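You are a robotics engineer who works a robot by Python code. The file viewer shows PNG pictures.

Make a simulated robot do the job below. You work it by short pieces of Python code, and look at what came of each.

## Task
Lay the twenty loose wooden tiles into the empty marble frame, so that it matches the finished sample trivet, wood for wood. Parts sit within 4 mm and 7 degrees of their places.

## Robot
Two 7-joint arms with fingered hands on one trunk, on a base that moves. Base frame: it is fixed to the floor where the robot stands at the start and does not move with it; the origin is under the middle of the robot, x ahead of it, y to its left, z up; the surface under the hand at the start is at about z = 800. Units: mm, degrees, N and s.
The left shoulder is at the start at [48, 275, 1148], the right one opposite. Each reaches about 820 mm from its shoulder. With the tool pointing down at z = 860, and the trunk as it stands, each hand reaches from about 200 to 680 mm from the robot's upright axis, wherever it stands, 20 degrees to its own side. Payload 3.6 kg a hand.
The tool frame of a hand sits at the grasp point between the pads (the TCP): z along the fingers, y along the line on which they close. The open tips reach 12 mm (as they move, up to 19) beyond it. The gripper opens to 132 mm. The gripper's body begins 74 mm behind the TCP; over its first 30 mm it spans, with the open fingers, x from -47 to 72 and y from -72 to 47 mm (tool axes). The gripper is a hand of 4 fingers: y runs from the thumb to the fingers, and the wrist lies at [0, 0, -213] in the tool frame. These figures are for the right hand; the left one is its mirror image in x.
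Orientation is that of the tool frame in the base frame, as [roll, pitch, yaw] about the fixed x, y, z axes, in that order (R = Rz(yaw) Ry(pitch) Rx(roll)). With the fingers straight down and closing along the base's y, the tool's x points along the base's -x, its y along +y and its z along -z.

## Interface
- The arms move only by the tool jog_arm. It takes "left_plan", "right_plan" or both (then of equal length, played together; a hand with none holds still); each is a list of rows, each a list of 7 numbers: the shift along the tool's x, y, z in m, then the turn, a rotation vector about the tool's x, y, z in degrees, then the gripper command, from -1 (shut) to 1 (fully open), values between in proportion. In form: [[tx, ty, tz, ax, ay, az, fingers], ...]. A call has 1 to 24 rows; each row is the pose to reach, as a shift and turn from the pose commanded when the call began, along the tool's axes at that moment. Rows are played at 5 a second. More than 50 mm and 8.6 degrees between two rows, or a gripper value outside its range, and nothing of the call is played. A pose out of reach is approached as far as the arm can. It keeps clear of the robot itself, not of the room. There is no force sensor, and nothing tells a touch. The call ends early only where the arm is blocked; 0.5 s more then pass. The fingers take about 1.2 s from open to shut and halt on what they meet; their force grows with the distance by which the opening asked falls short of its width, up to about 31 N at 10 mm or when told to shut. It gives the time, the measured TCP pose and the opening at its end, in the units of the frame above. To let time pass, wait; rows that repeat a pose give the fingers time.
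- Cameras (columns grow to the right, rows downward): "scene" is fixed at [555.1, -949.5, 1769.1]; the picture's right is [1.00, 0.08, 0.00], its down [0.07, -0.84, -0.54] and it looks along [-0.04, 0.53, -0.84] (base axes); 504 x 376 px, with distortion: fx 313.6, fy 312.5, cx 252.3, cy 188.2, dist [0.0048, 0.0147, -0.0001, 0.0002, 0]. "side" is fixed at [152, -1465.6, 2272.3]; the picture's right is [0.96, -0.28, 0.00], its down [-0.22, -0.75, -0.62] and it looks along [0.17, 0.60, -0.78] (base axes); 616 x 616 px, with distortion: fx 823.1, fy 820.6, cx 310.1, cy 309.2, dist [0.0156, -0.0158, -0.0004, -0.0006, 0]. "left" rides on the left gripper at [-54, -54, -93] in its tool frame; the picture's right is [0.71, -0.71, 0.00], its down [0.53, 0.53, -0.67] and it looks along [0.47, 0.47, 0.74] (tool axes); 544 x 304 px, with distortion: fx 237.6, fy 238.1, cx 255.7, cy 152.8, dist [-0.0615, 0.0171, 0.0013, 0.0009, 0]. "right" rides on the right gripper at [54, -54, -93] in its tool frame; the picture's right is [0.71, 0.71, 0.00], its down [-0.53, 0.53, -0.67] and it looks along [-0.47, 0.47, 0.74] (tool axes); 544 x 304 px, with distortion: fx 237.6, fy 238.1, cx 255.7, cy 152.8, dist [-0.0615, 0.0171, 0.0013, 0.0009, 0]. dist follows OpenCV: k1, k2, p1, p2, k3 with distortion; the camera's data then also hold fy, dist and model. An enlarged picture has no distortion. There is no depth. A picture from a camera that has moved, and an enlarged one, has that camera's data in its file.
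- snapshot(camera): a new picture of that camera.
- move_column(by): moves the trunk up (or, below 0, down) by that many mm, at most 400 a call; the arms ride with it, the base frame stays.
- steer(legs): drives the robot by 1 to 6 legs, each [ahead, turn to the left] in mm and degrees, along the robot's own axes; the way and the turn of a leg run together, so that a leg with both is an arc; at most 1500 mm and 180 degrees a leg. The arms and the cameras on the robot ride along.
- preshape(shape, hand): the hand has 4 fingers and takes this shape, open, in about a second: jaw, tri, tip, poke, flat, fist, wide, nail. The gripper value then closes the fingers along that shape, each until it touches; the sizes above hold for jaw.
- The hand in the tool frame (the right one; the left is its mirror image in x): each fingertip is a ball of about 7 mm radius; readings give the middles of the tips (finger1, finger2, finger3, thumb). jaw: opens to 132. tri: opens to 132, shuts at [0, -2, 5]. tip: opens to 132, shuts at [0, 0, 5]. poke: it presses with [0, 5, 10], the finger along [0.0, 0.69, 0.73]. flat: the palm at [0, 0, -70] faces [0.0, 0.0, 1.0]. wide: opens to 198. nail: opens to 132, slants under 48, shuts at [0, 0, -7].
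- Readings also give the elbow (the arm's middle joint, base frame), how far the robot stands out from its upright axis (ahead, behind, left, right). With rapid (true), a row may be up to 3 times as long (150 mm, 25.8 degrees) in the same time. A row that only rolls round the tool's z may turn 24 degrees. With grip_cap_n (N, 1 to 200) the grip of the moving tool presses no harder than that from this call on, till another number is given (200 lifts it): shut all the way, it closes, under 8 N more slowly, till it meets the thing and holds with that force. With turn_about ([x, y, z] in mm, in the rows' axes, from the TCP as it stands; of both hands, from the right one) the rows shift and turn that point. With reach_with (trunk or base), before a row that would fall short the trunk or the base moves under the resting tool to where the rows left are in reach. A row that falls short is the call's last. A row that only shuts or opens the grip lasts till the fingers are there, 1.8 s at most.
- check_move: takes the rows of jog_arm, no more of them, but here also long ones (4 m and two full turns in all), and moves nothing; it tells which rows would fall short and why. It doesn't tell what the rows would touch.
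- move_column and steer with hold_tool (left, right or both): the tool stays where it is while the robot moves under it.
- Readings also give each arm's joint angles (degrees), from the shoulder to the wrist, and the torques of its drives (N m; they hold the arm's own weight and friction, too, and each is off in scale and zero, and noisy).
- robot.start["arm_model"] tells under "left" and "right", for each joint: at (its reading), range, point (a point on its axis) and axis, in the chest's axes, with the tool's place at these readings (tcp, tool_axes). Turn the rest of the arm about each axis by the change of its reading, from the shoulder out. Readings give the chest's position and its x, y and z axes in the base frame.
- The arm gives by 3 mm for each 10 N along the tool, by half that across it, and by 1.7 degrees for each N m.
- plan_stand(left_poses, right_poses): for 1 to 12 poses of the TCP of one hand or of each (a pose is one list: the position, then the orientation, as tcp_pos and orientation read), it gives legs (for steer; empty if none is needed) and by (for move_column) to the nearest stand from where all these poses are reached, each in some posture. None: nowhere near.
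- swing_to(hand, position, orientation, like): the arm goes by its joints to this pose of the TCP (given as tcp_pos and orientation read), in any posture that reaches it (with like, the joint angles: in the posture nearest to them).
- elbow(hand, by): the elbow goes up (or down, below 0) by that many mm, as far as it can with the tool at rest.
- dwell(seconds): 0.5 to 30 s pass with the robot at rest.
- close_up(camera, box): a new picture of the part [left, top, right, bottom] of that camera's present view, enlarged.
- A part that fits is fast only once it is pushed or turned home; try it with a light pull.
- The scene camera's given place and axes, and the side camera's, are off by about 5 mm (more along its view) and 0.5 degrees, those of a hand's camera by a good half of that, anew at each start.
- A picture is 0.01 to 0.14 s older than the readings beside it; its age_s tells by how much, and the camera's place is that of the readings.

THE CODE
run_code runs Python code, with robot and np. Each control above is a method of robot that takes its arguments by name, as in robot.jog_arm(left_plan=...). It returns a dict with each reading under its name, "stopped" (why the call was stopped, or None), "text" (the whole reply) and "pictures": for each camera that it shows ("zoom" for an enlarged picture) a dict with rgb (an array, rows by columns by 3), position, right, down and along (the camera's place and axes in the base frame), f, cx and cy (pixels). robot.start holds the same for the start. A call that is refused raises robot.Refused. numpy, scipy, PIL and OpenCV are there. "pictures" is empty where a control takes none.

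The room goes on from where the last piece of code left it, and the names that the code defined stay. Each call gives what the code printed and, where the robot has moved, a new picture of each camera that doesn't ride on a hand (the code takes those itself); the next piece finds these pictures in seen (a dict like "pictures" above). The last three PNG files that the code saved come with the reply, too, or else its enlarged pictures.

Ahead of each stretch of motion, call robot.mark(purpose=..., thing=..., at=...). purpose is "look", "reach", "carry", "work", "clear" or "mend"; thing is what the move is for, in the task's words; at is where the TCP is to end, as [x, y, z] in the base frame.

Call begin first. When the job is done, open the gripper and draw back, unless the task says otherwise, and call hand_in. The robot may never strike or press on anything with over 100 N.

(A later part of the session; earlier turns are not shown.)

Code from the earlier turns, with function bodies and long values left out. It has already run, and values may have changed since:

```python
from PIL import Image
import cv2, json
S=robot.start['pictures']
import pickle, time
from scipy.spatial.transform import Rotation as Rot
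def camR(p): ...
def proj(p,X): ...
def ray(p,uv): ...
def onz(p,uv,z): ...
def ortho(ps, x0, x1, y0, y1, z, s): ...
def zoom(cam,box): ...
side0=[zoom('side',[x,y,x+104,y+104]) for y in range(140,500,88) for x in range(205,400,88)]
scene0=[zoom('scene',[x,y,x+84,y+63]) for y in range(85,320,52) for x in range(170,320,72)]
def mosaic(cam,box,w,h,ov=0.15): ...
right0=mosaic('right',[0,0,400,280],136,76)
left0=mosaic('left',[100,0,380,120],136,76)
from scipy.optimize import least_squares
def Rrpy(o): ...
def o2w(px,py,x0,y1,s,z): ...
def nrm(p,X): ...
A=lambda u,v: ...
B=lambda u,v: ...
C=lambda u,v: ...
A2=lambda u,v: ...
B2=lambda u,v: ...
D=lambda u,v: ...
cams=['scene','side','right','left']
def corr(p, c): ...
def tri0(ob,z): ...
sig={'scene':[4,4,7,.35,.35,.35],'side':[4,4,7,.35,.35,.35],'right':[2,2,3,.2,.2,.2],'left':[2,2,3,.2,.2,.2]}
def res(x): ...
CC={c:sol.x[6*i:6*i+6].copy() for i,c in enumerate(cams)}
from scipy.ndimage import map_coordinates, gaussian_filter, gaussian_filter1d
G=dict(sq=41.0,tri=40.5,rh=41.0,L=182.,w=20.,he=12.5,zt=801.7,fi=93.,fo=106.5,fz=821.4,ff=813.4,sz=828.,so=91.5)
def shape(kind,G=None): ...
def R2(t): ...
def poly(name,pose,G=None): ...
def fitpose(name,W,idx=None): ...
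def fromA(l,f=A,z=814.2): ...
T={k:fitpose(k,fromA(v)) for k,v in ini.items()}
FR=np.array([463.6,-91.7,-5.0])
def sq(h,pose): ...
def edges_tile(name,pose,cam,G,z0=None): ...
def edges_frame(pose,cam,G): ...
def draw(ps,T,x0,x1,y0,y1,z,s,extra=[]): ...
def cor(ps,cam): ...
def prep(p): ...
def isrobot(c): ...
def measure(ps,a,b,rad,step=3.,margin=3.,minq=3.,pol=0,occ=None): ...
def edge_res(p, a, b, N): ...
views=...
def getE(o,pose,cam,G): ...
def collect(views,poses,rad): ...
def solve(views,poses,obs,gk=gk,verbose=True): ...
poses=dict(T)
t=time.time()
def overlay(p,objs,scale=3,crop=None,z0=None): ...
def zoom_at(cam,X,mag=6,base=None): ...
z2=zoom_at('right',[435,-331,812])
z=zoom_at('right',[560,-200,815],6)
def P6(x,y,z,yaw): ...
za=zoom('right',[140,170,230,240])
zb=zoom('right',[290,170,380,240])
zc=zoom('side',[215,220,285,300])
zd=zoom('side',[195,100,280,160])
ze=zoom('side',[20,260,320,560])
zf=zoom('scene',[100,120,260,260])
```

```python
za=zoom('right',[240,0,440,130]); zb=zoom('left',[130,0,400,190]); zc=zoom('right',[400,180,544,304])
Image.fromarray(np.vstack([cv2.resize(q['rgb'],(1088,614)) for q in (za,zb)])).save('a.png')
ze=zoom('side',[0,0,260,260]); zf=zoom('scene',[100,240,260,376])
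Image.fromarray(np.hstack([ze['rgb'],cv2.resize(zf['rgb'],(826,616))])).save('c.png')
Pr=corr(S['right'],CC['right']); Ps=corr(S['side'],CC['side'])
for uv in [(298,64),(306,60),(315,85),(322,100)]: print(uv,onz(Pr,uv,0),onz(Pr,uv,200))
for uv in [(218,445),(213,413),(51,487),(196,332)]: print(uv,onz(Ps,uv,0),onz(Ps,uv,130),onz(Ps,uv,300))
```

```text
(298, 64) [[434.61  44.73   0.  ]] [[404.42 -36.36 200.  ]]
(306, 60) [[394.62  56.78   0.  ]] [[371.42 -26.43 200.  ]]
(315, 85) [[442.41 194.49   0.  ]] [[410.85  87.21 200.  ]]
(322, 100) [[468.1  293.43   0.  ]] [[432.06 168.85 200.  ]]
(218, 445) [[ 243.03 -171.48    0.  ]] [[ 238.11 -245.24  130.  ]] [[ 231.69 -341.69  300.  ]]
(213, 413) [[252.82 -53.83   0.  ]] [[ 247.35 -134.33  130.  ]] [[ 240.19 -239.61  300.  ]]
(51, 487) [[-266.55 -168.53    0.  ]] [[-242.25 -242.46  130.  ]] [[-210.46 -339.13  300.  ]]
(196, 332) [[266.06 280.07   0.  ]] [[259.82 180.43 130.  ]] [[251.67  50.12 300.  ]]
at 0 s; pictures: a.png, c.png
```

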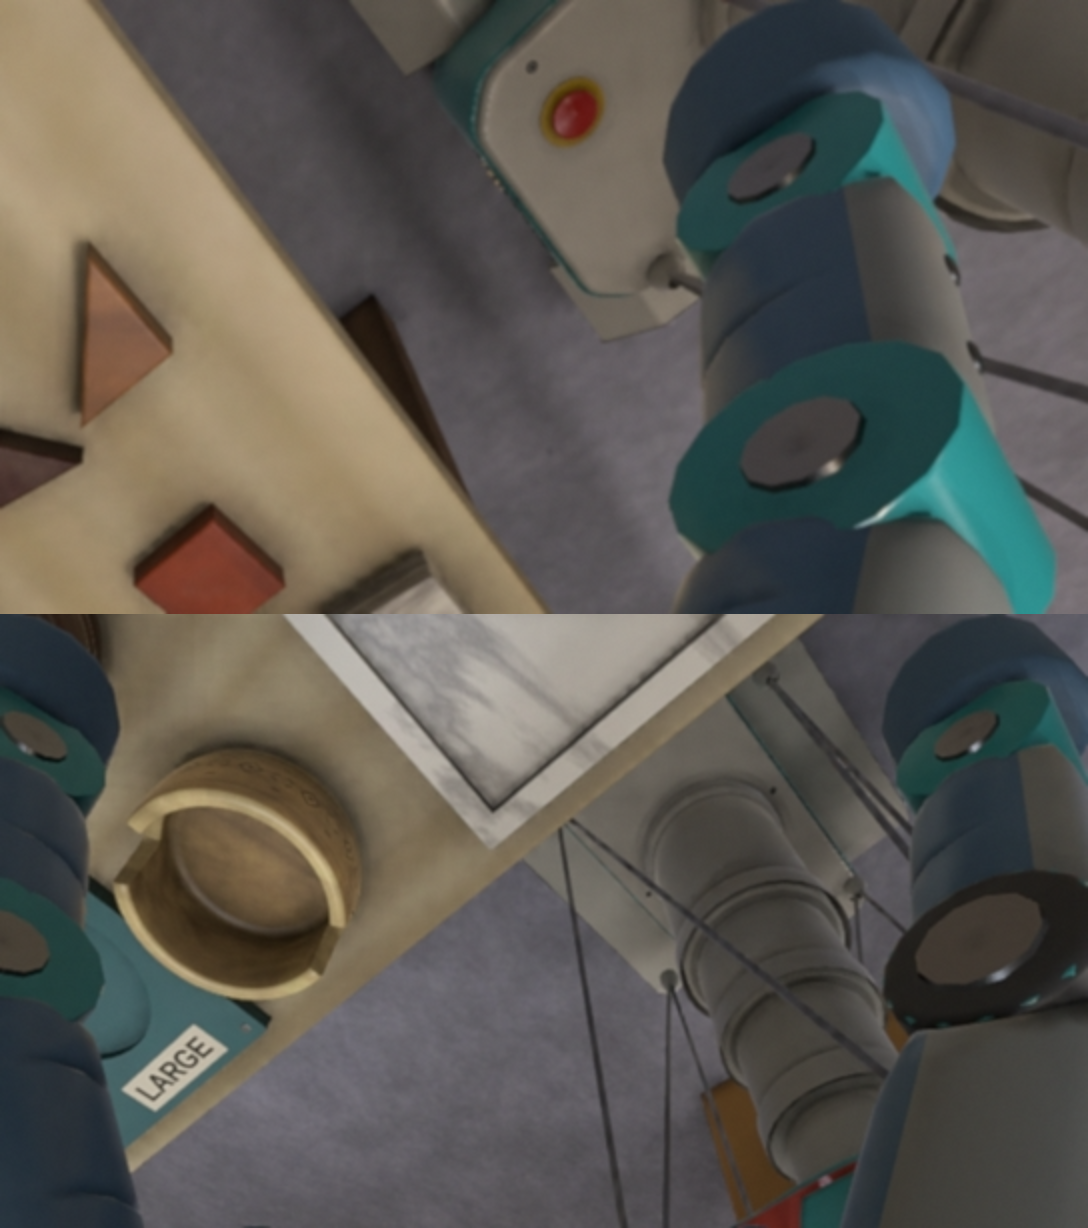

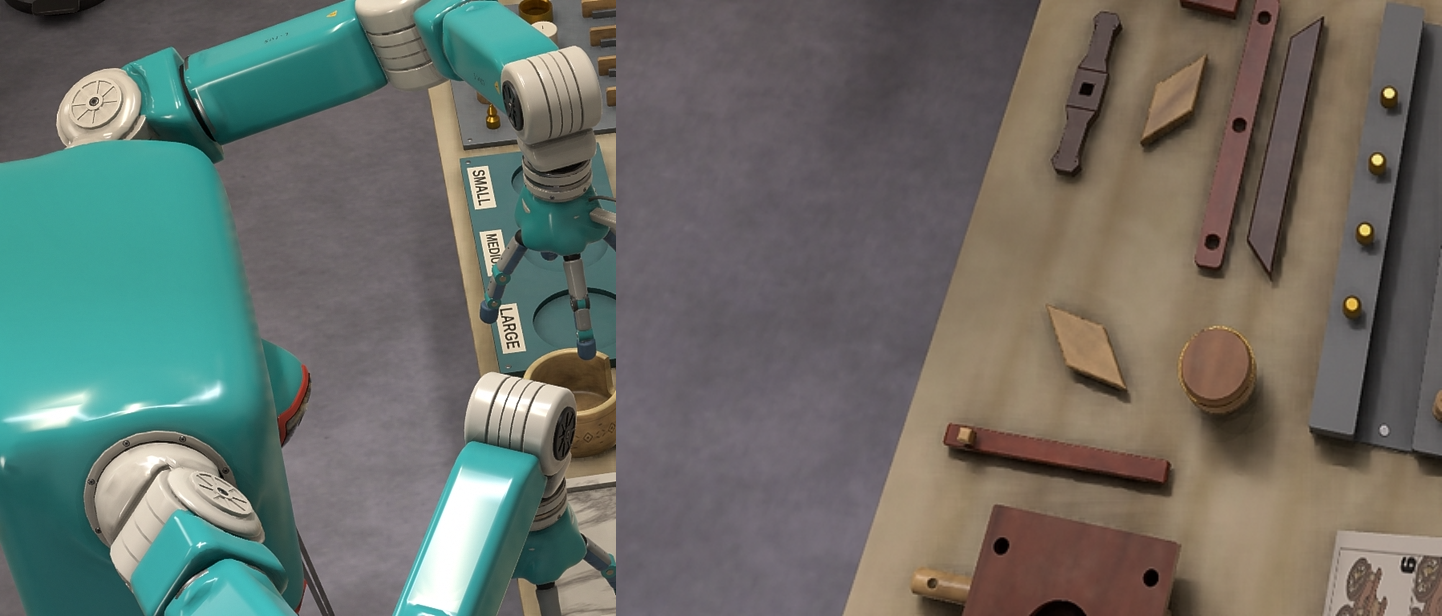

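```python
AM=robot.start['arm_model']
def fk(side,q):
    m=AM[side]; R=np.eye(3); t=np.zeros(3); pts=[]
    for i in range(7):
        p=np.array(m['point'][i]); pts.append(R@p+t)
        Ri=Rot.from_rotvec(np.array(m['axis'][i])*(q[i]-m['at'][i]),degrees=True).as_matrix()
        t=t+R@(p-Ri@p); R=R@Ri
    return R@np.array(m['tcp'])+t, R@np.array(m['tool_axes']).T, pts
def Rz(a): return Rot.from_euler('z',a,degrees=True).as_matrix()
def Rdown(yaw): return Rrpy([180,0,yaw])
CH=np.array(robot.start['chest axes']).T; CP=np.array(robot.start['chest position'])-[1.2,-.2,0]
def ik(side,pos,R,stand,q0=None):
    Rb=Rz(stand[2])@CH; pb=Rz(stand[2])@CP+[stand[0],stand[1],stand[3]]
    p=Rb.T@(np.asarray(pos)-pb); Rr=Rb.T@R; m=AM[side]; rg=np.array(m['range']); q0=np.array(m['at']) if q0 is None else q0
    def f(q):
        a,b,_=fk(side,q); return np.r_[a-p,Rot.from_matrix(b@Rr.T).as_rotvec(degrees=True)*3,(q-q0)[:6]*.003]
    s=least_squares(f,np.clip(q0,rg[:,0]+4,rg[:,1]-4),bounds=(rg[:,0]+3,rg[:,1]-3)); return s.x,np.linalg.norm(s.fun[:6])
print(fk('right',AM['right']['at'])[1])
tg={k:np.r_[poses[k][:2],826] for k in ['L2','D3','L4','T2','S2','B3','B4']}
tg.update(F1=np.array([550,-100,845]),F2=np.array([470,-10,845]),F3=np.array([380,-90,845]),F4=np.array([520,-45,890]),T2h=np.array([368,-329,890]))
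for stand in [(100,0,0,0),(100,0,8,0),(100,0,8,-60),(95,0,15,0)]:
    print(stand)
    for k,p in tg.items():
        q,e=ik('right',p,Rdown(225),stand); print('  ',k,q.round(0),round(e,1))
o=ortho(cor(side0,'side'),700,860,-560,140,803,2); o2=ortho(cor(scene0,'scene'),700,860,-560,140,803,2); o3=ortho(cor(right0,'right'),700,860,-560,140,803,2)
Image.fromarray(np.hstack([o,o2,o3])).save('a.png')
Image.fromarray(np.hstack([draw(cor(scene0,'scene'),{k:poses[k] for k in T},320,540,-760,-460,815.7,3.5),draw(cor(side0,'side'),{k:poses[k] for k in T},320,540,-760,-460,815.7,3.5)])).save('b.png')
```

```text
[[-1.    0.    0.04]
 [ 0.    1.   -0.  ]
 [-0.04 -0.   -1.  ]]
(100, 0, 0, 0)
   L2 [ 77.  39. -88.  11. -72.  76.  31.] 11.7
   D3 [  74.   31.  -54.   27. -108.   85.   53.] 0.0
   L4 [ 11.  89. -29.  49. -76.  74.   6.] 0.0
   T2 [  15.   69.  -25.  141. -113.   98.  105.] 0.0
   S2 [ 18. 113. -52. 124. -88.  48.  70.] 0.0
   B3 [  61.   48.  -49.   60. -108.   89.   64.] 0.0
   B4 [ 23.  86. -32.  75. -90.  77.  39.] 0.0
   F1 [  65.   31.  -58.   95. -110.   98.  115.] 0.0
   F2 [  68.   19.  -64.  101. -111.  100.  134.] 0.0
   F3 [  58.   31.  -64.  129. -112.  105.  146.] 0.0
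   F4 [  72.   25.  -59.   97. -106.  102.  125.] 0.0
   T2h [ 19.  65. -12. 141. -99. 112. 107.] 9.8
(100, 0, 8, 0)
   L2 [  60.   55.  -47.   35. -105.   85.   42.] 0.0
   D3 [  61.   49.  -49.   54. -108.   88.   65.] 0.0
   L4 [ -9. 102. -44.  53. -41.  59.  -5.] 0.0
   T2 [  -5.   56.   -0.  141. -114.  112.   97.] 18.4
   S2 [ 22. 125. -72. 128. -86.  33.  67.] 0.0
   B3 [  49.   62.  -43.   74. -105.   89.   70.] 0.0
   B4 [  9. 104. -43.  82. -68.  58.  35.] 0.0
   F1 [  59.   41.  -55.  105. -110.   99.  122.] 0.0
   F2 [  64.   27.  -62.  109. -111.  101.  141.] 0.0
   F3 [  54.   37.  -62.  136. -112.  107.  154.] 0.0
   F4 [  67.   34.  -56.  106. -105.  103.  132.] 0.0
   T2h [ -0.  82.   0. 141. -90.  96. 104.] 29.2
(100, 0, 8, -60)
   L2 [  64.   60.  -46.   41. -104.   92.   44.] 0.0
   D3 [  65.   53.  -47.   57. -106.   95.   67.] 0.0
   L4 [  9. 111. -66.  57. -32.  62.  -8.] 0.0
   T2 [  0.  79.   0. 141. -91.  98. 104.] 28.6
   S2 [ 35. 134. -76. 131. -75.  42.  57.] 0.0
   B3 [  54.   65.  -41.   76. -102.   95.   71.] 0.0
   B4 [ 19. 112. -51.  84. -62.  62.  33.] 0.0
   F1 [  65.   42.  -51.  107. -103.  104.  124.] 0.0
   F2 [  70.   28.  -58.  111. -103.  105.  144.] 0.0
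   F3 [ 62.  37. -55. 138. -99. 109. 159.] 0.0
   F4 [ 73.  35. -52. 107. -98. 108. 134.] 0.0
   T2h [-63. 109.  65. 141. -75.  77. 104.] 17.5
(95, 0, 15, 0)
   L2 [  47.   68.  -41.   49. -101.   85.   47.] 0.0
   D3 [  52.   61.  -44.   65. -105.   88.   70.] 0.0
   L4 [-14. 107. -65.  54. -10.  54. -21.] 0.0
   T2 [ -63.  114.   28.  141. -102.   50.  113.] 21.3
   S2 [ 23. 131. -86. 130. -82.  23.  62.] 0.0
   B3 [  38.   73.  -37.   81. -101.   86.   72.] 0.0
   B4 [ 13. 114. -66.  85. -48.  45.  24.] 0.0
   F1 [  53.   49.  -51.  112. -109.   99.  126.] 0.0
   F2 [  60.   35.  -59.  116. -111.  102.  146.] 0.0
   F3 [  45.   40.  -55.  141. -114.  112.  156.] 1.8
   F4 [  62.   42.  -53.  114. -104.  104.  137.] 0.0
   T2h [-19. 144. -16. 141. -57.  31.  81.] 40.4
at 0 s; pictures: a.png, b.png
```

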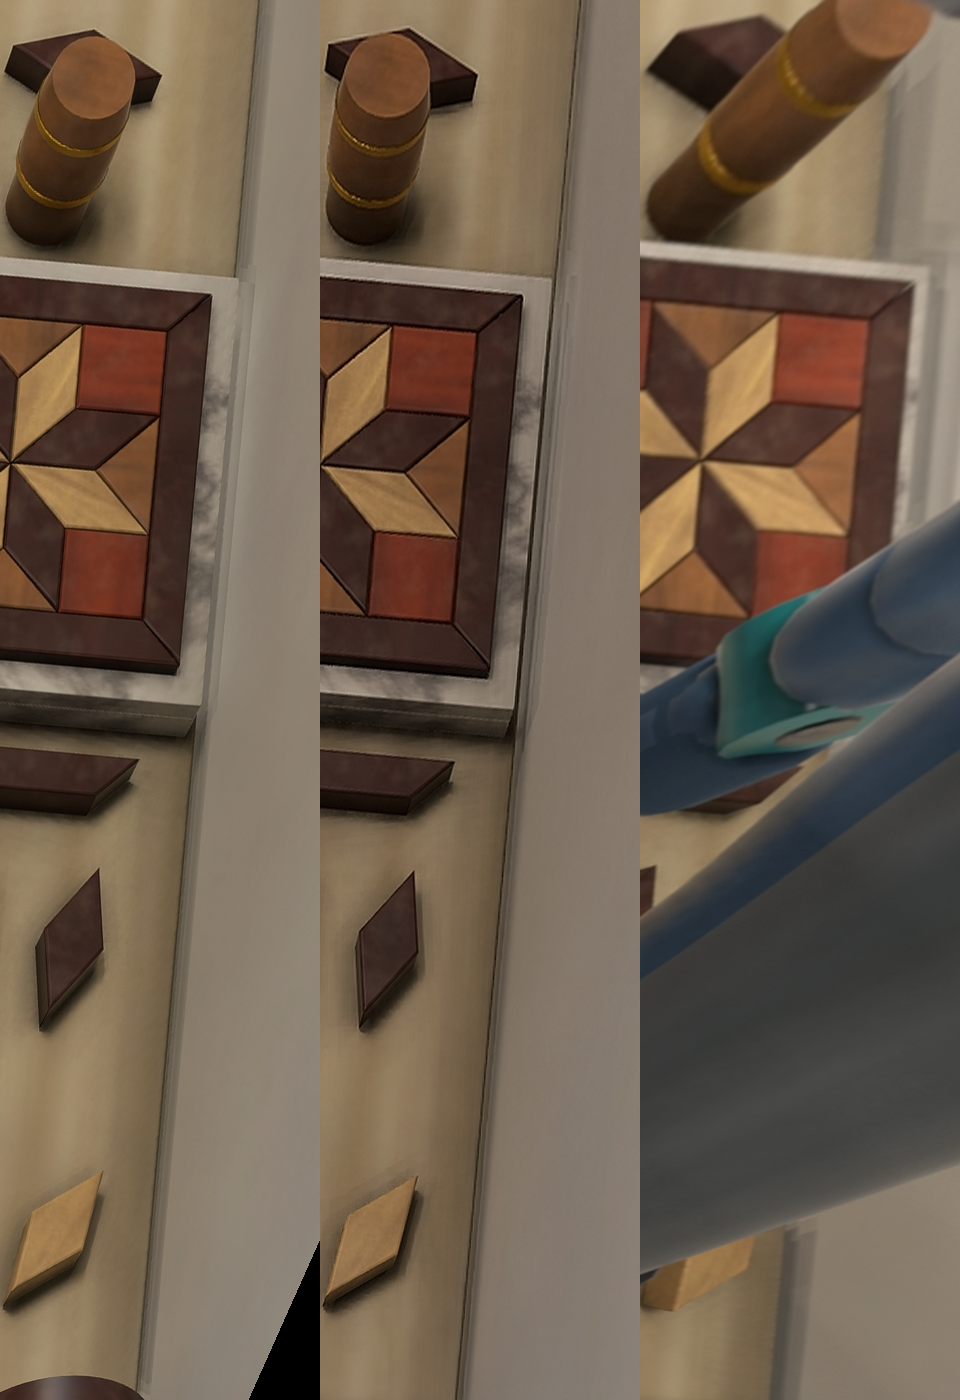

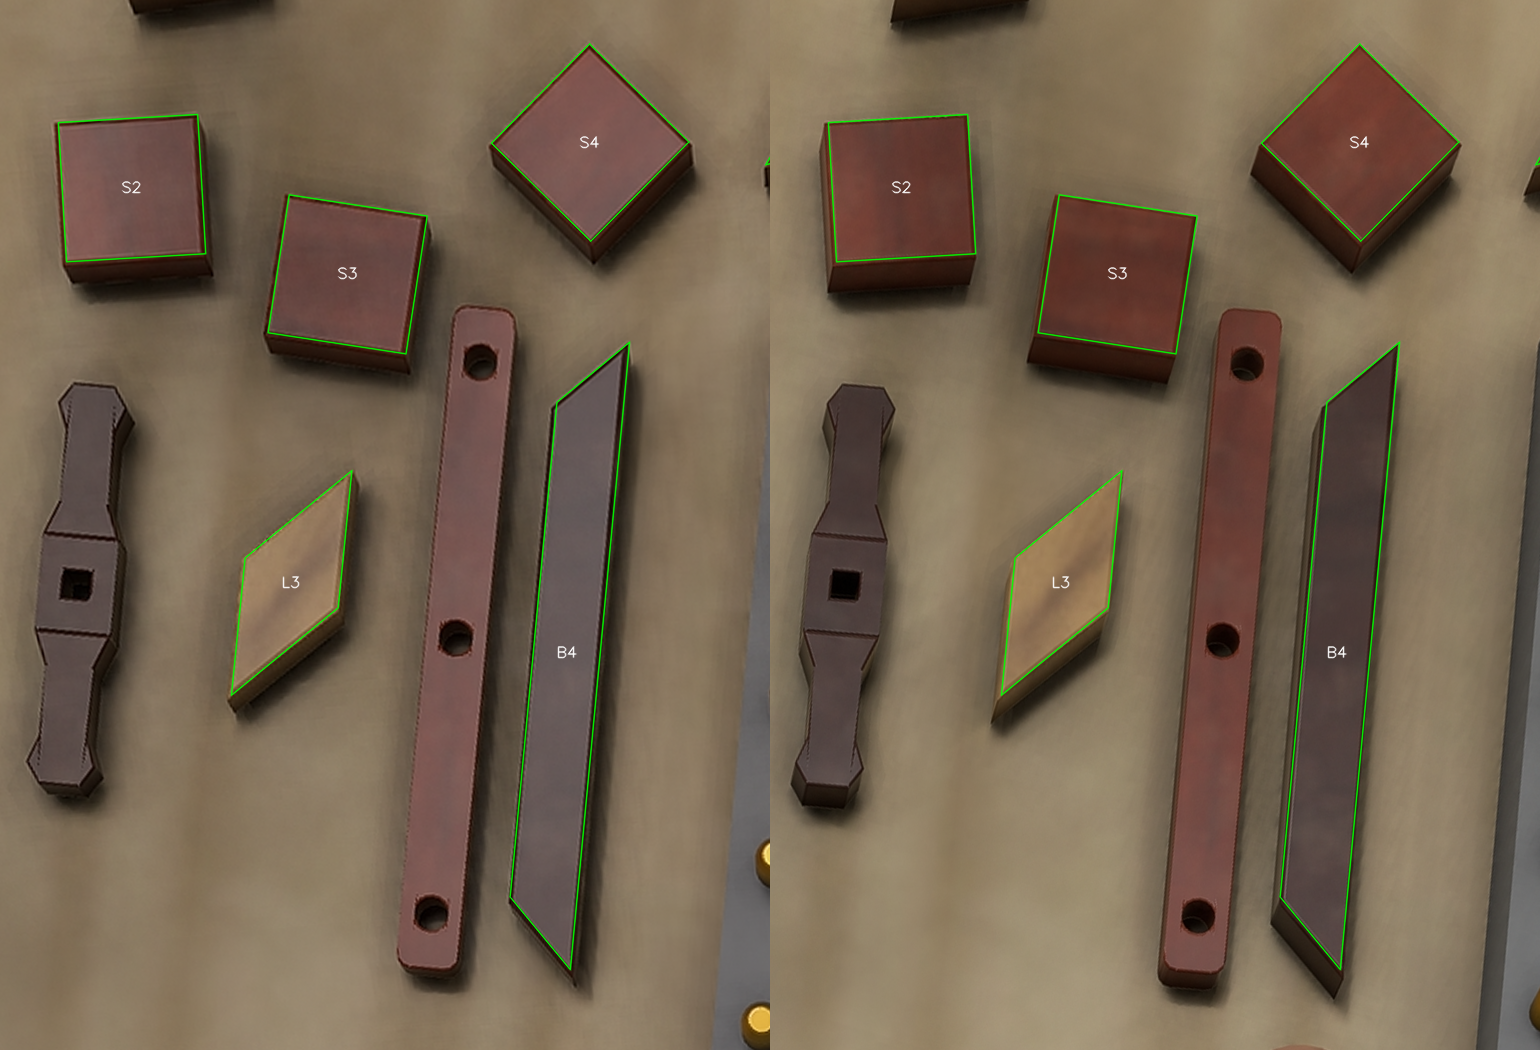

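```python
LOG=[]
def rd(r,h): return np.array(r[h+'_tcp_pos'],float),Rrpy(r[h+'_orientation'])
def yawof(R): return np.degrees(np.arctan2(R[1,0],R[0,0]))
def wrap(a,m=360): return (a+m/2)%m-m/2
def show(r,h='right'):
    print('t',r['t'],'stop',r['stopped'],h,'tcp',r[h+'_tcp_pos'],r[h+'_orientation'],'w',r[h+'_gripper_width'],'q',r[h+'_joint angles'])
    print('   tips',r[h+'_fingertips'],'base',r['robot x, y, heading'],'chest',r['chest position'])
robot.mark(purpose='reach',thing='first dark border strip',at=[632,-383,826])
r=robot.steer(legs=[[100,0]]); LOG.append(r); last=r
print(r['text']); print(r['pictures'].keys())
```

```text
t: 1.6
left_tcp_pos: [512.8, -44.2, 1110.5]
left_orientation: [180.0, -0.1, -179.9]
left_gripper_width: 131.8
left_shape: jaw
left_fingertips: [[-73.1, -0.8, 5.5], [-0.6, 73.3, 4.9], [73.3, -0.3, 4.4], [0.1, -73.0, 5.4]]
left_joint angles: [109.3, 18.7, -61.4, 72.7, -76.8, 105.2, -9.6]
left_joint torques: [13.09, 5.23, 7.41, 0.03, -0.21, 0.03, 0.16]
left_elbow: [436.7, 224.4, 1244.7]
right_tcp_pos: [409.7, -367.6, 1052.0]
right_orientation: [-180.0, 0.0, 180.0]
right_gripper_width: 132.1
right_shape: jaw
right_fingertips: [[72.0, 0.2, 4.8], [-0.4, 71.5, 5.8], [-72.2, -0.2, 5.3], [-0.5, -72.6, 5.1]]
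right_joint angles: [48.5, 90.7, -17.1, 128.4, -68.3, 107.0, 145.5]
right_joint torques: [7.95, 5.74, 3.49, -1.62, 0.03, -0.03, -0.04]
right_elbow: [232.8, -577.1, 1172.8]
trunk travel left (down, up): [-400.0, 276.0]
robot x, y, heading: [95.8, -6.1, 0.1]
stands out: [497.0, 259.0, 345.0, 643.0]
chest position: [104.7, 0.2, 1122.7]
chest axes: [[0.9993, 0.0, -0.0381], [0.0, 1.0, 0.0], [0.0381, 0.0, 0.9993]]
dict_keys([])
at 2 s; pictures: scene, side
```

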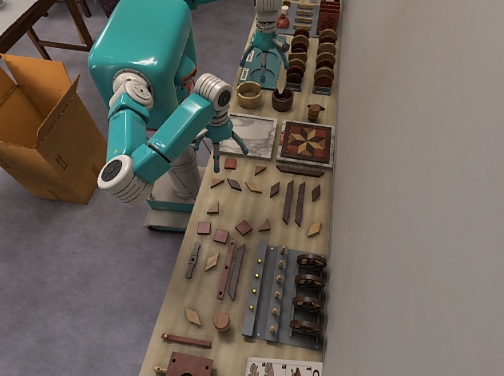

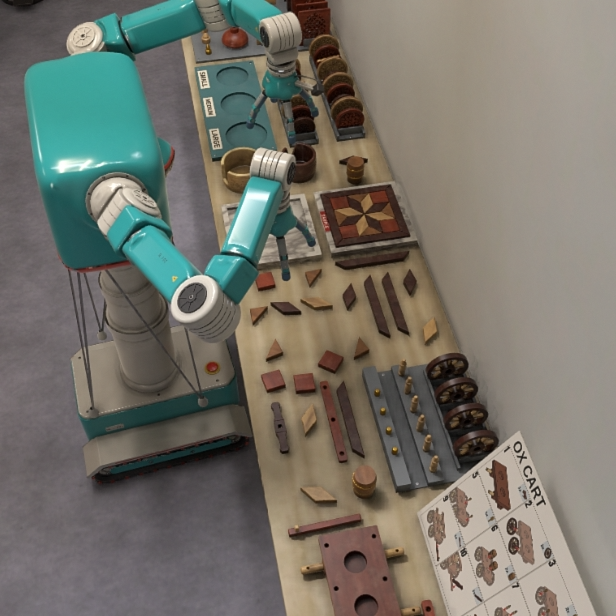

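```python
right1=mosaic('right',[90,0,400,260],136,76); left1=mosaic('left',[100,0,400,190],136,76)
views['right1']=dict(cam='right',ps=right1,objs=['T1','L1','D2','FR','B1'])
views['left1']=dict(cam='left',ps=left1,objs=['FR'])
Image.fromarray(np.hstack([draw(cor(right1,'right'),{k:poses[k] for k in T},330,830,-500,140,815.7,1.6),ortho(cor(left1,'left'),330,830,-500,140,823,1.6)])).save('a.png')
stand=(96.5,0,0,0)
q,e=ik('left',[470,215,1010],Rdown(315),stand,np.array([70,40,-60,100,-90,100,100.]));print(q,e)
q2,e=ik('left',[739,97,826],Rdown(303.6),(96.5,0,-11,0),q);print(q2,e)
q2,e=ik('left',[461,-94,850],Rdown(303.6),(96.5,0,-11,0),q);print(q2,e)
cmd={'right':[rd(last,'right')[0],Rdown(180.05)],'left':[rd(last,'left')[0],Rdown(180.1)]}
grip={'right':132.,'left':132.}
def g_of(w): return float(np.clip(w/66-1,-1,1))
def rows_of(h,P):
    p0,R0=cmd[h]
    return [[*map(float,R0.T@(p-p0)/1000),*map(float,Rot.from_matrix(R0.T@R).as_rotvec(degrees=True)),g_of(w)] for p,R,w in P]
def play(plans,**kw):
    global last
    n=max(len(P) for P in plans.values()); plans={h:P+[P[-1]]*(n-len(P)) for h,P in plans.items()}
    for i in range(0,n,24):
        a={h+'_plan':rows_of(h,P[i:i+24]) for h,P in plans.items()}
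        r=robot.jog_arm(**a,**kw); LOG.append(r); last=r
        if r['stopped']: print('STOPPED',r['stopped']); print(r['text']); raise RuntimeError('stopped')
        for h,P in plans.items():
            p,R,w=P[i:i+24][-1]; cmd[h]=[np.array(p,float),R.copy()]; grip[h]=w
    return r
def check(h,P):
    return robot.check_move(**{h+'_plan':rows_of(h,P[:24])})['text']
def sstep(x): x=np.clip(x,0,1); return x*x*(3-2*x)
def curve(h,pts,R1,w1=None,rot=(0.0,1.0),gr=(0.0,0.7),vmax=42.,wmax=7.8,rad=35.,turn=None,acc=14.,vend=None):
    """polyline from the commanded pose through pts, corners rounded; rotation and opening change over given parts of the way"""
    p0,R0=cmd[h]; w0=grip[h]; w1=w0 if w1 is None else w1
    V=[np.array(p0,float)]+[np.array(p,float) for p in pts]; D=[V[0]]
    for i in range(1,len(V)-1):
        a,b,c=V[i-1],V[i],V[i+1]; la,lc=np.linalg.norm(b-a),np.linalg.norm(c-b)
        ra=min(rad,la*(.6 if i==1 else .5)); rc=min(rad,lc*(.6 if i==len(V)-2 else .5))
        s,e=b+(a-b)/la*ra,b+(c-b)/lc*rc
        D+=[(1-t)**2*s+2*t*(1-t)*b+t*t*e for t in np.linspace(0,1,12)]
    D.append(V[-1]); D=np.array(D); s=np.r_[0,np.cumsum(np.linalg.norm(np.diff(D,axis=0),axis=1)+1e-9)]; L=s[-1]
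    u=np.linspace(0,1,801); Pp=np.stack([np.interp(u*L,s,D[:,k]) for k in range(3)],1)
    if turn is None: turn=wrap(yawof(R1)-yawof(R0))
    rest=Rot.from_matrix((Rz(turn)@R0).T@R1).as_rotvec()
    f=np.clip((u-rot[0])/(rot[1]-rot[0]),0,1); f=gaussian_filter1d(np.r_[np.zeros(100),f,np.ones(100)],25)[100:-100]; f=(f-f[0])/(f[-1]-f[0])
    ang=np.hypot(turn,np.degrees(np.linalg.norm(rest))); ds=L/800
    v=np.minimum(vmax,wmax/np.maximum(np.gradient(f)*ang/ds,1e-6))
    v=np.minimum(v,np.sqrt(2*acc*u*L)+1); v=np.minimum(v,np.sqrt(2*(vend or acc*.6)*(1-u)*L)+1)
    for i in range(1,801): v[i]=min(v[i],np.sqrt(v[i-1]**2+2*acc*ds))
    for i in range(799,-1,-1): v[i]=min(v[i],np.sqrt(v[i+1]**2+2*acc*ds))
    t=np.r_[0,np.cumsum(ds/((v[1:]+v[:-1])/2))]; n=max(1,int(np.ceil(t[-1])))
    out=[]
    for k in range(1,n+1):
        uu=np.interp(k/n*t[-1],t,u); ff=np.interp(uu,u,f)
        out.append((np.array([np.interp(uu,u,Pp[:,j]) for j in range(3)]),Rz(turn*ff)@R0@Rot.from_rotvec(rest*ff).as_matrix(),w0+(w1-w0)*float(np.clip((uu-gr[0])/(gr[1]-gr[0]),0,1))))
    return out
PL=curve('left',[[470,215,1010]],Rdown(315),turn=134.9)
PR=curve('right',[[632.5,-382.8,920],[632.5,-382.8,870]],Rdown(219.9),48,rot=(0,.8))
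print(len(PL),len(PR)); print(check('left',PL)); print(check('right',PR))
```

```text
[ 74.35  59.82 -47.52 121.56 -81.25 105.66 122.72] 0.00010133807341098282
[  75.28   28.4   -64.25   44.25 -102.38   84.59   73.47] 0.0008143338615003084
[  76.22   16.13  -70.21   93.94 -105.48   93.21  134.66] 0.00018477740915015233
19 11
every row is in reach
left fingertips at the last pose, as now bent (base frame): [[419.0, 267.0, 1007.0], [419.0, 164.0, 1007.0], [522.0, 164.0, 1007.0], [522.0, 267.0, 1007.0]]
every row is in reach
right fingertips at the last pose, as now bent (base frame): [[577.0, -429.0, 866.0], [586.0, -328.0, 866.0], [687.0, -337.0, 866.0], [679.0, -439.0, 866.0]]
at 2 s; pictures: scene, side, a.png
```

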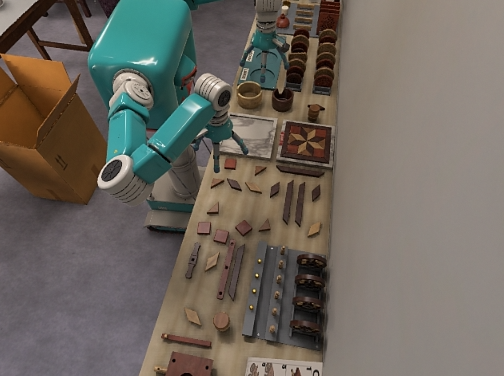

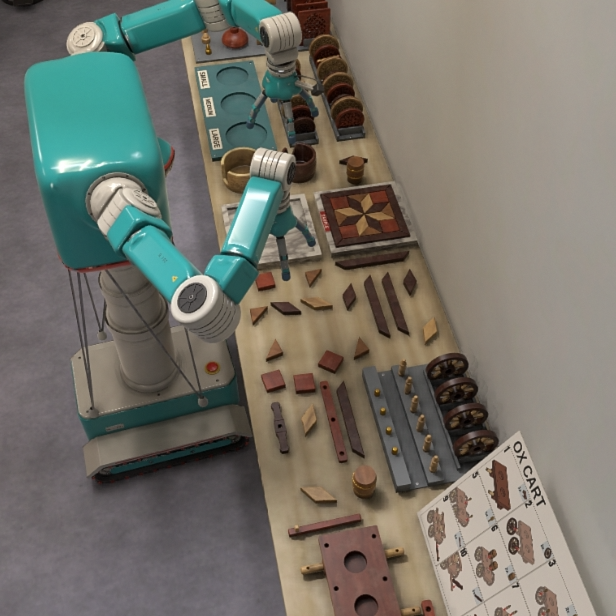

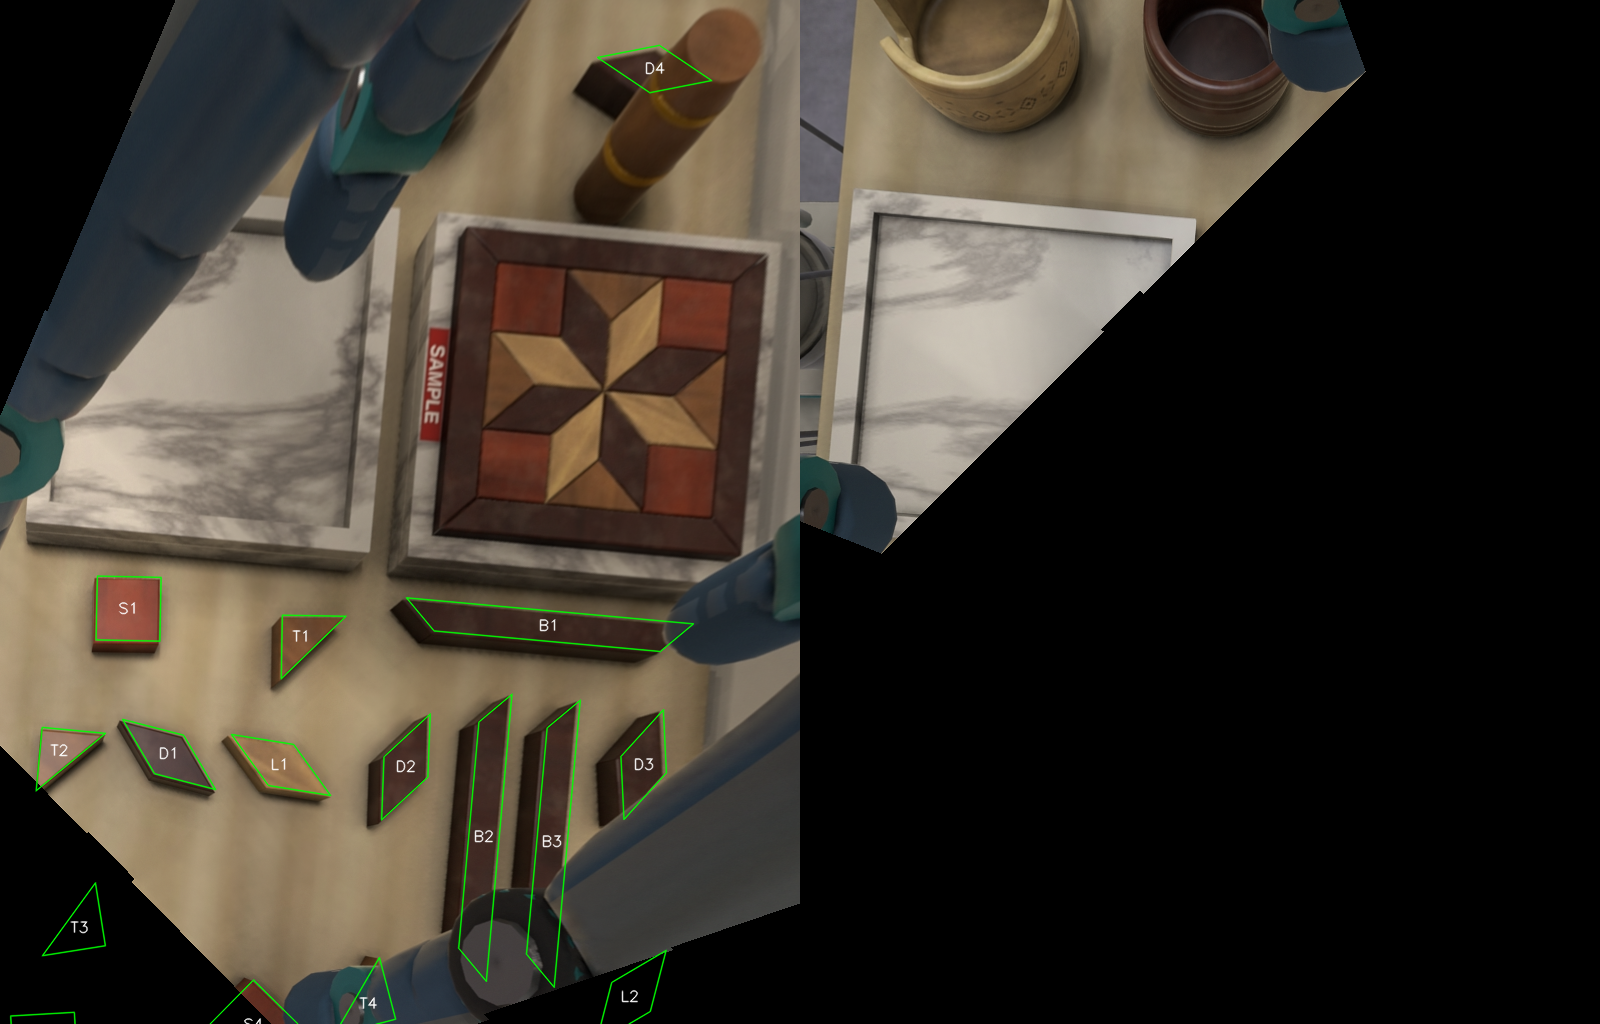

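```python
views['right1']['objs']=['S1','T1','D1','L1','D2','FR']
PR=curve('right',[[632.5,-382.8,920],[632.5,-382.8,865]],Rdown(219.9),44,rot=(0,.8),vmax=21,acc=8)
print(len(PR))
r=play({'left':PL,'right':PR}); show(r); show(r,'left'); print(r['pictures'].keys())
right2=mosaic('right',[0,0,544,260],181,101); left2=mosaic('left',[150,110,370,260],110,62)
Image.fromarray(np.vstack([cv2.resize(robot.snapshot(camera=c)['pictures'][c]['rgb'],None,fx=2,fy=2,interpolation=cv2.INTER_CUBIC) for c in('right','left')])).save('a.png')
Image.fromarray(np.hstack([draw(cor(right2,'right'),{k:poses[k] for k in T},450,830,-500,0,815.7,2),ortho(cor(left2,'left'),330,680,-400,100,823,2)])).save('b.png')
```

```text
18
t 6.6 stop None right tcp [631.6, -384.2, 866.5] [179.8, -0.2, -140.0] w 43.5 q [60.2, 59.1, -51.5, 78.1, -100.9, 91.8, 78.1]
   tips [[28.9, 0.2, 5.3], [-0.1, 28.3, 5.1], [-28.7, -0.6, 5.2], [0.0, -28.1, 4.7]] base [95.4, -6.1, 0.1] chest [105.1, 0.2, 1122.9]
t 6.6 stop None left tcp [470.2, 214.4, 1011.3] [179.9, 0.1, -44.9] w 131.8 q [100.5, 69.3, -80.7, 122.7, -71.8, 84.0, 118.1]
   tips [[-73.1, -0.8, 5.5], [-0.6, 73.3, 4.9], [73.3, -0.3, 4.4], [0.1, -73.0, 5.4]] base [95.4, -6.1, 0.1] chest [105.1, 0.2, 1122.9]
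dict_keys([])
at 7 s; pictures: scene, side, a.png, b.png
```

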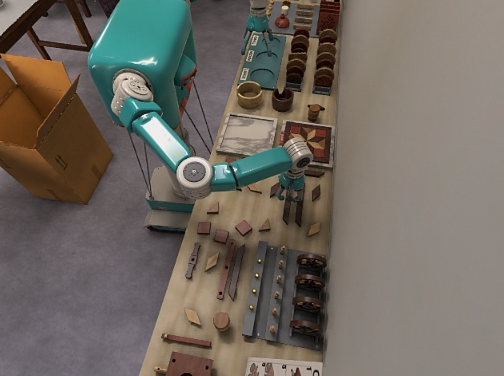

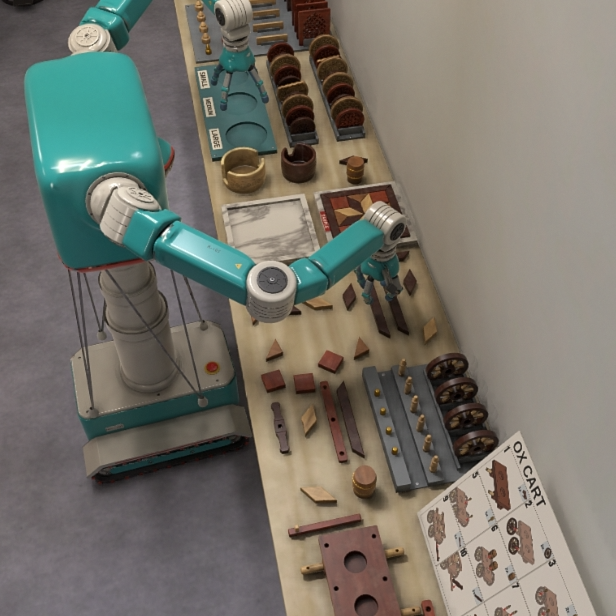

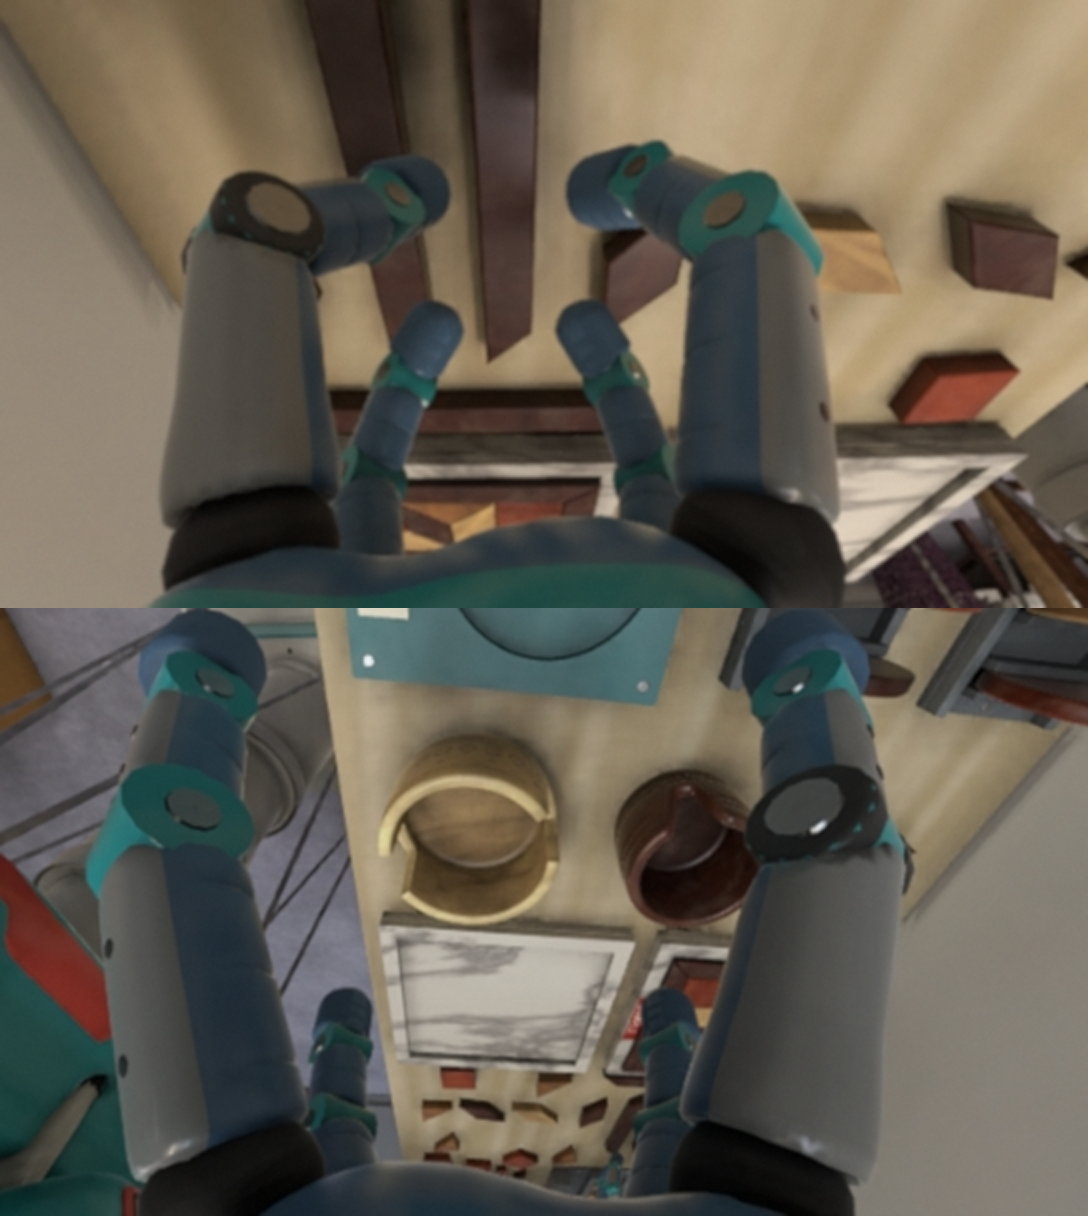

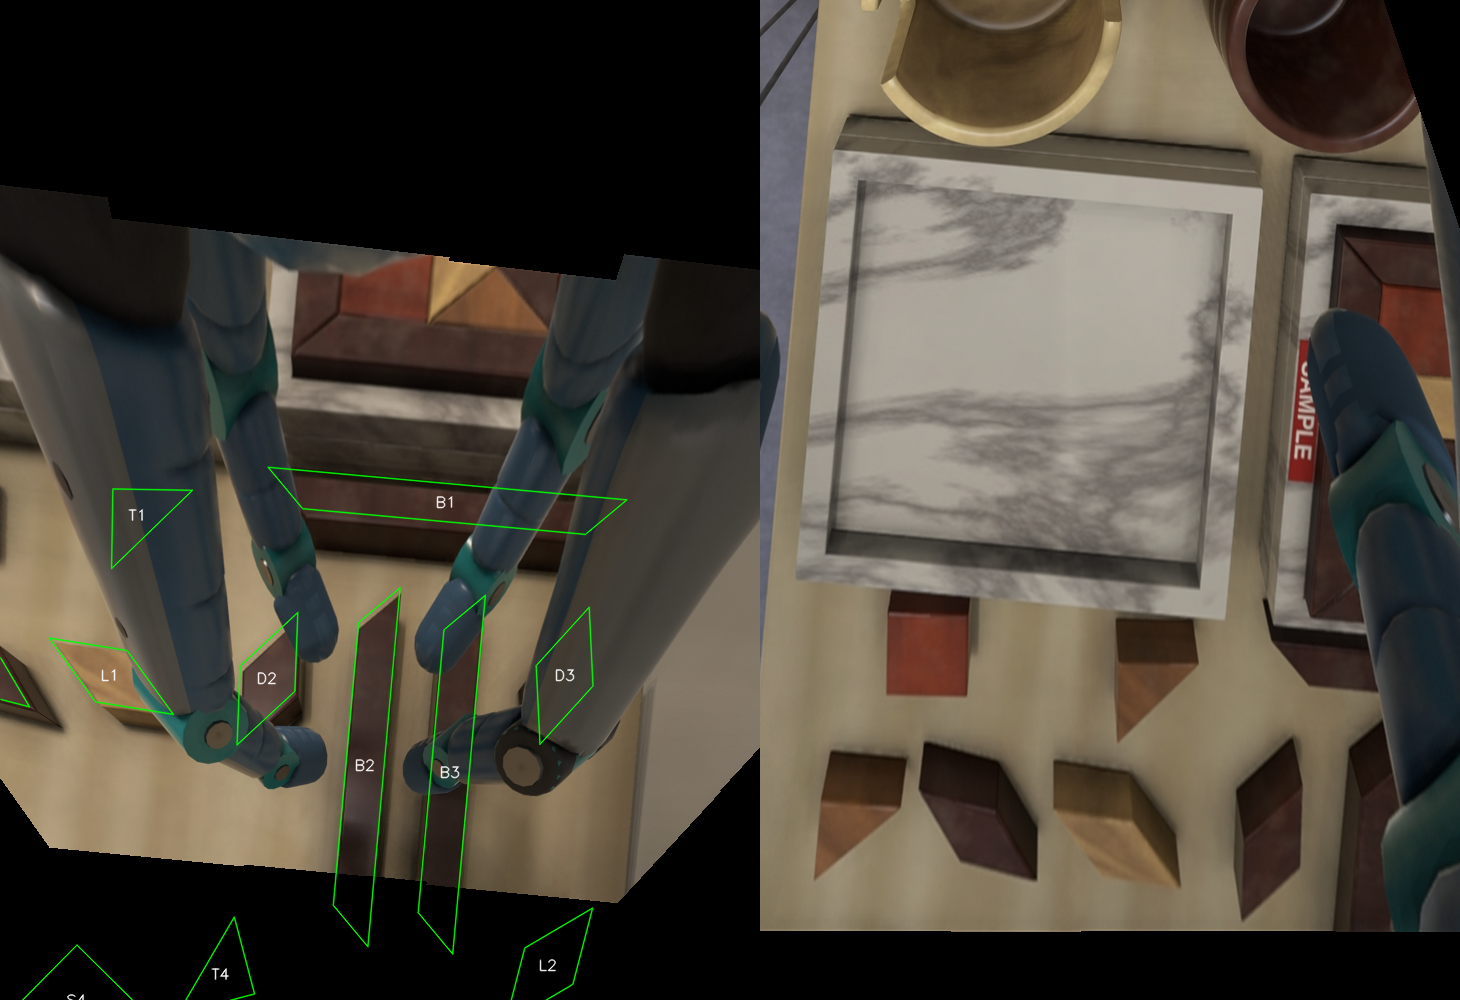

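```python
def toolcam(h):
    p=S[h]; t,R=rd(robot.start,h); q=dict(p); s=1 if h=='right' else -1
    q['position']=R.T@(p['position']-t)
    for k in('right','down','along'): q[k]=R.T@p[k]
    return q
tc=toolcam('right'); print(tc['position'],camR(tc))
tcc=corr(tc,CC['right'])
for nm,uv in [('pip44',(362,104.5)),('dip44',(317.5,82.5)),('pip132',(398.5,93)),('dip132',(391,33.5))]:
    v=ray(tcc,uv)[0]; t=(-8-tcc['position'][1])/v[1]; print(nm,tcc['position']+t*v)
print(proj(tcc,np.array([[28.7,0,5],[0,28.7,5],[-28.7,0,5],[0,-28.7,5]]))*2)
p=right2[0]; t,R=rd(last,'right'); print('cam in tool now',R.T@(p['position']-t))
zs=zoom_at('side',[632,-383,880],7); zr=zoom('right',[200,60,330,195])
im=cv2.resize(zr['rgb'],None,fx=2,fy=2,interpolation=cv2.INTER_CUBIC)
tips=np.array([[28.7,0,5],[0,28.7,5],[-28.7,0,5],[0,-28.7,5]])@R.T+t
def circ(im,p,X,r,sc,col=(0,255,0)):
    d=np.linalg.norm(X-p['position']); v=(X-p['position'])/d; a=np.cross(v,[.3,.5,.8]); a/=np.linalg.norm(a); b=np.cross(v,a)
    for th in np.linspace(0,2*np.pi,24,endpoint=False):
        u=(proj(p,X+r*(a*np.cos(th)+b*np.sin(th)))+.5)*sc-.5; cv2.circle(im,tuple(np.round(u*16).astype(int).tolist()),18,col,-1,cv2.LINE_AA,4)
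for X in tips: circ(im,corr(zr,CC['right']),X,7,2)
im2=cv2.resize(zs['rgb'],None,fx=2,fy=2,interpolation=cv2.INTER_CUBIC)
for X in tips: circ(im2,corr(zs,CC['side']),X,7,2)
Image.fromarray(im).save('a.png');Image.fromarray(im2).save('b.png')
```

```text
[ 52.7 -52.8 -94. ] [[ 0.71  0.71 -0.  ]
 [-0.53  0.53 -0.67]
 [-0.47  0.47  0.74]]
pip44 [ 48.58  -8.   -35.95]
dip44 [ 40.1   -8.   -10.22]
pip132 [ 56.82  -8.   -40.36]
dip132 [ 66.42  -8.   -15.36]
[[601.36 191.49]
 [584.66 321.04]
 [441.09 322.18]
 [422.17 193.18]]
cam in tool now [ 53.29 -53.   -92.9 ]
at 7 s; pictures: a.png, b.png
```

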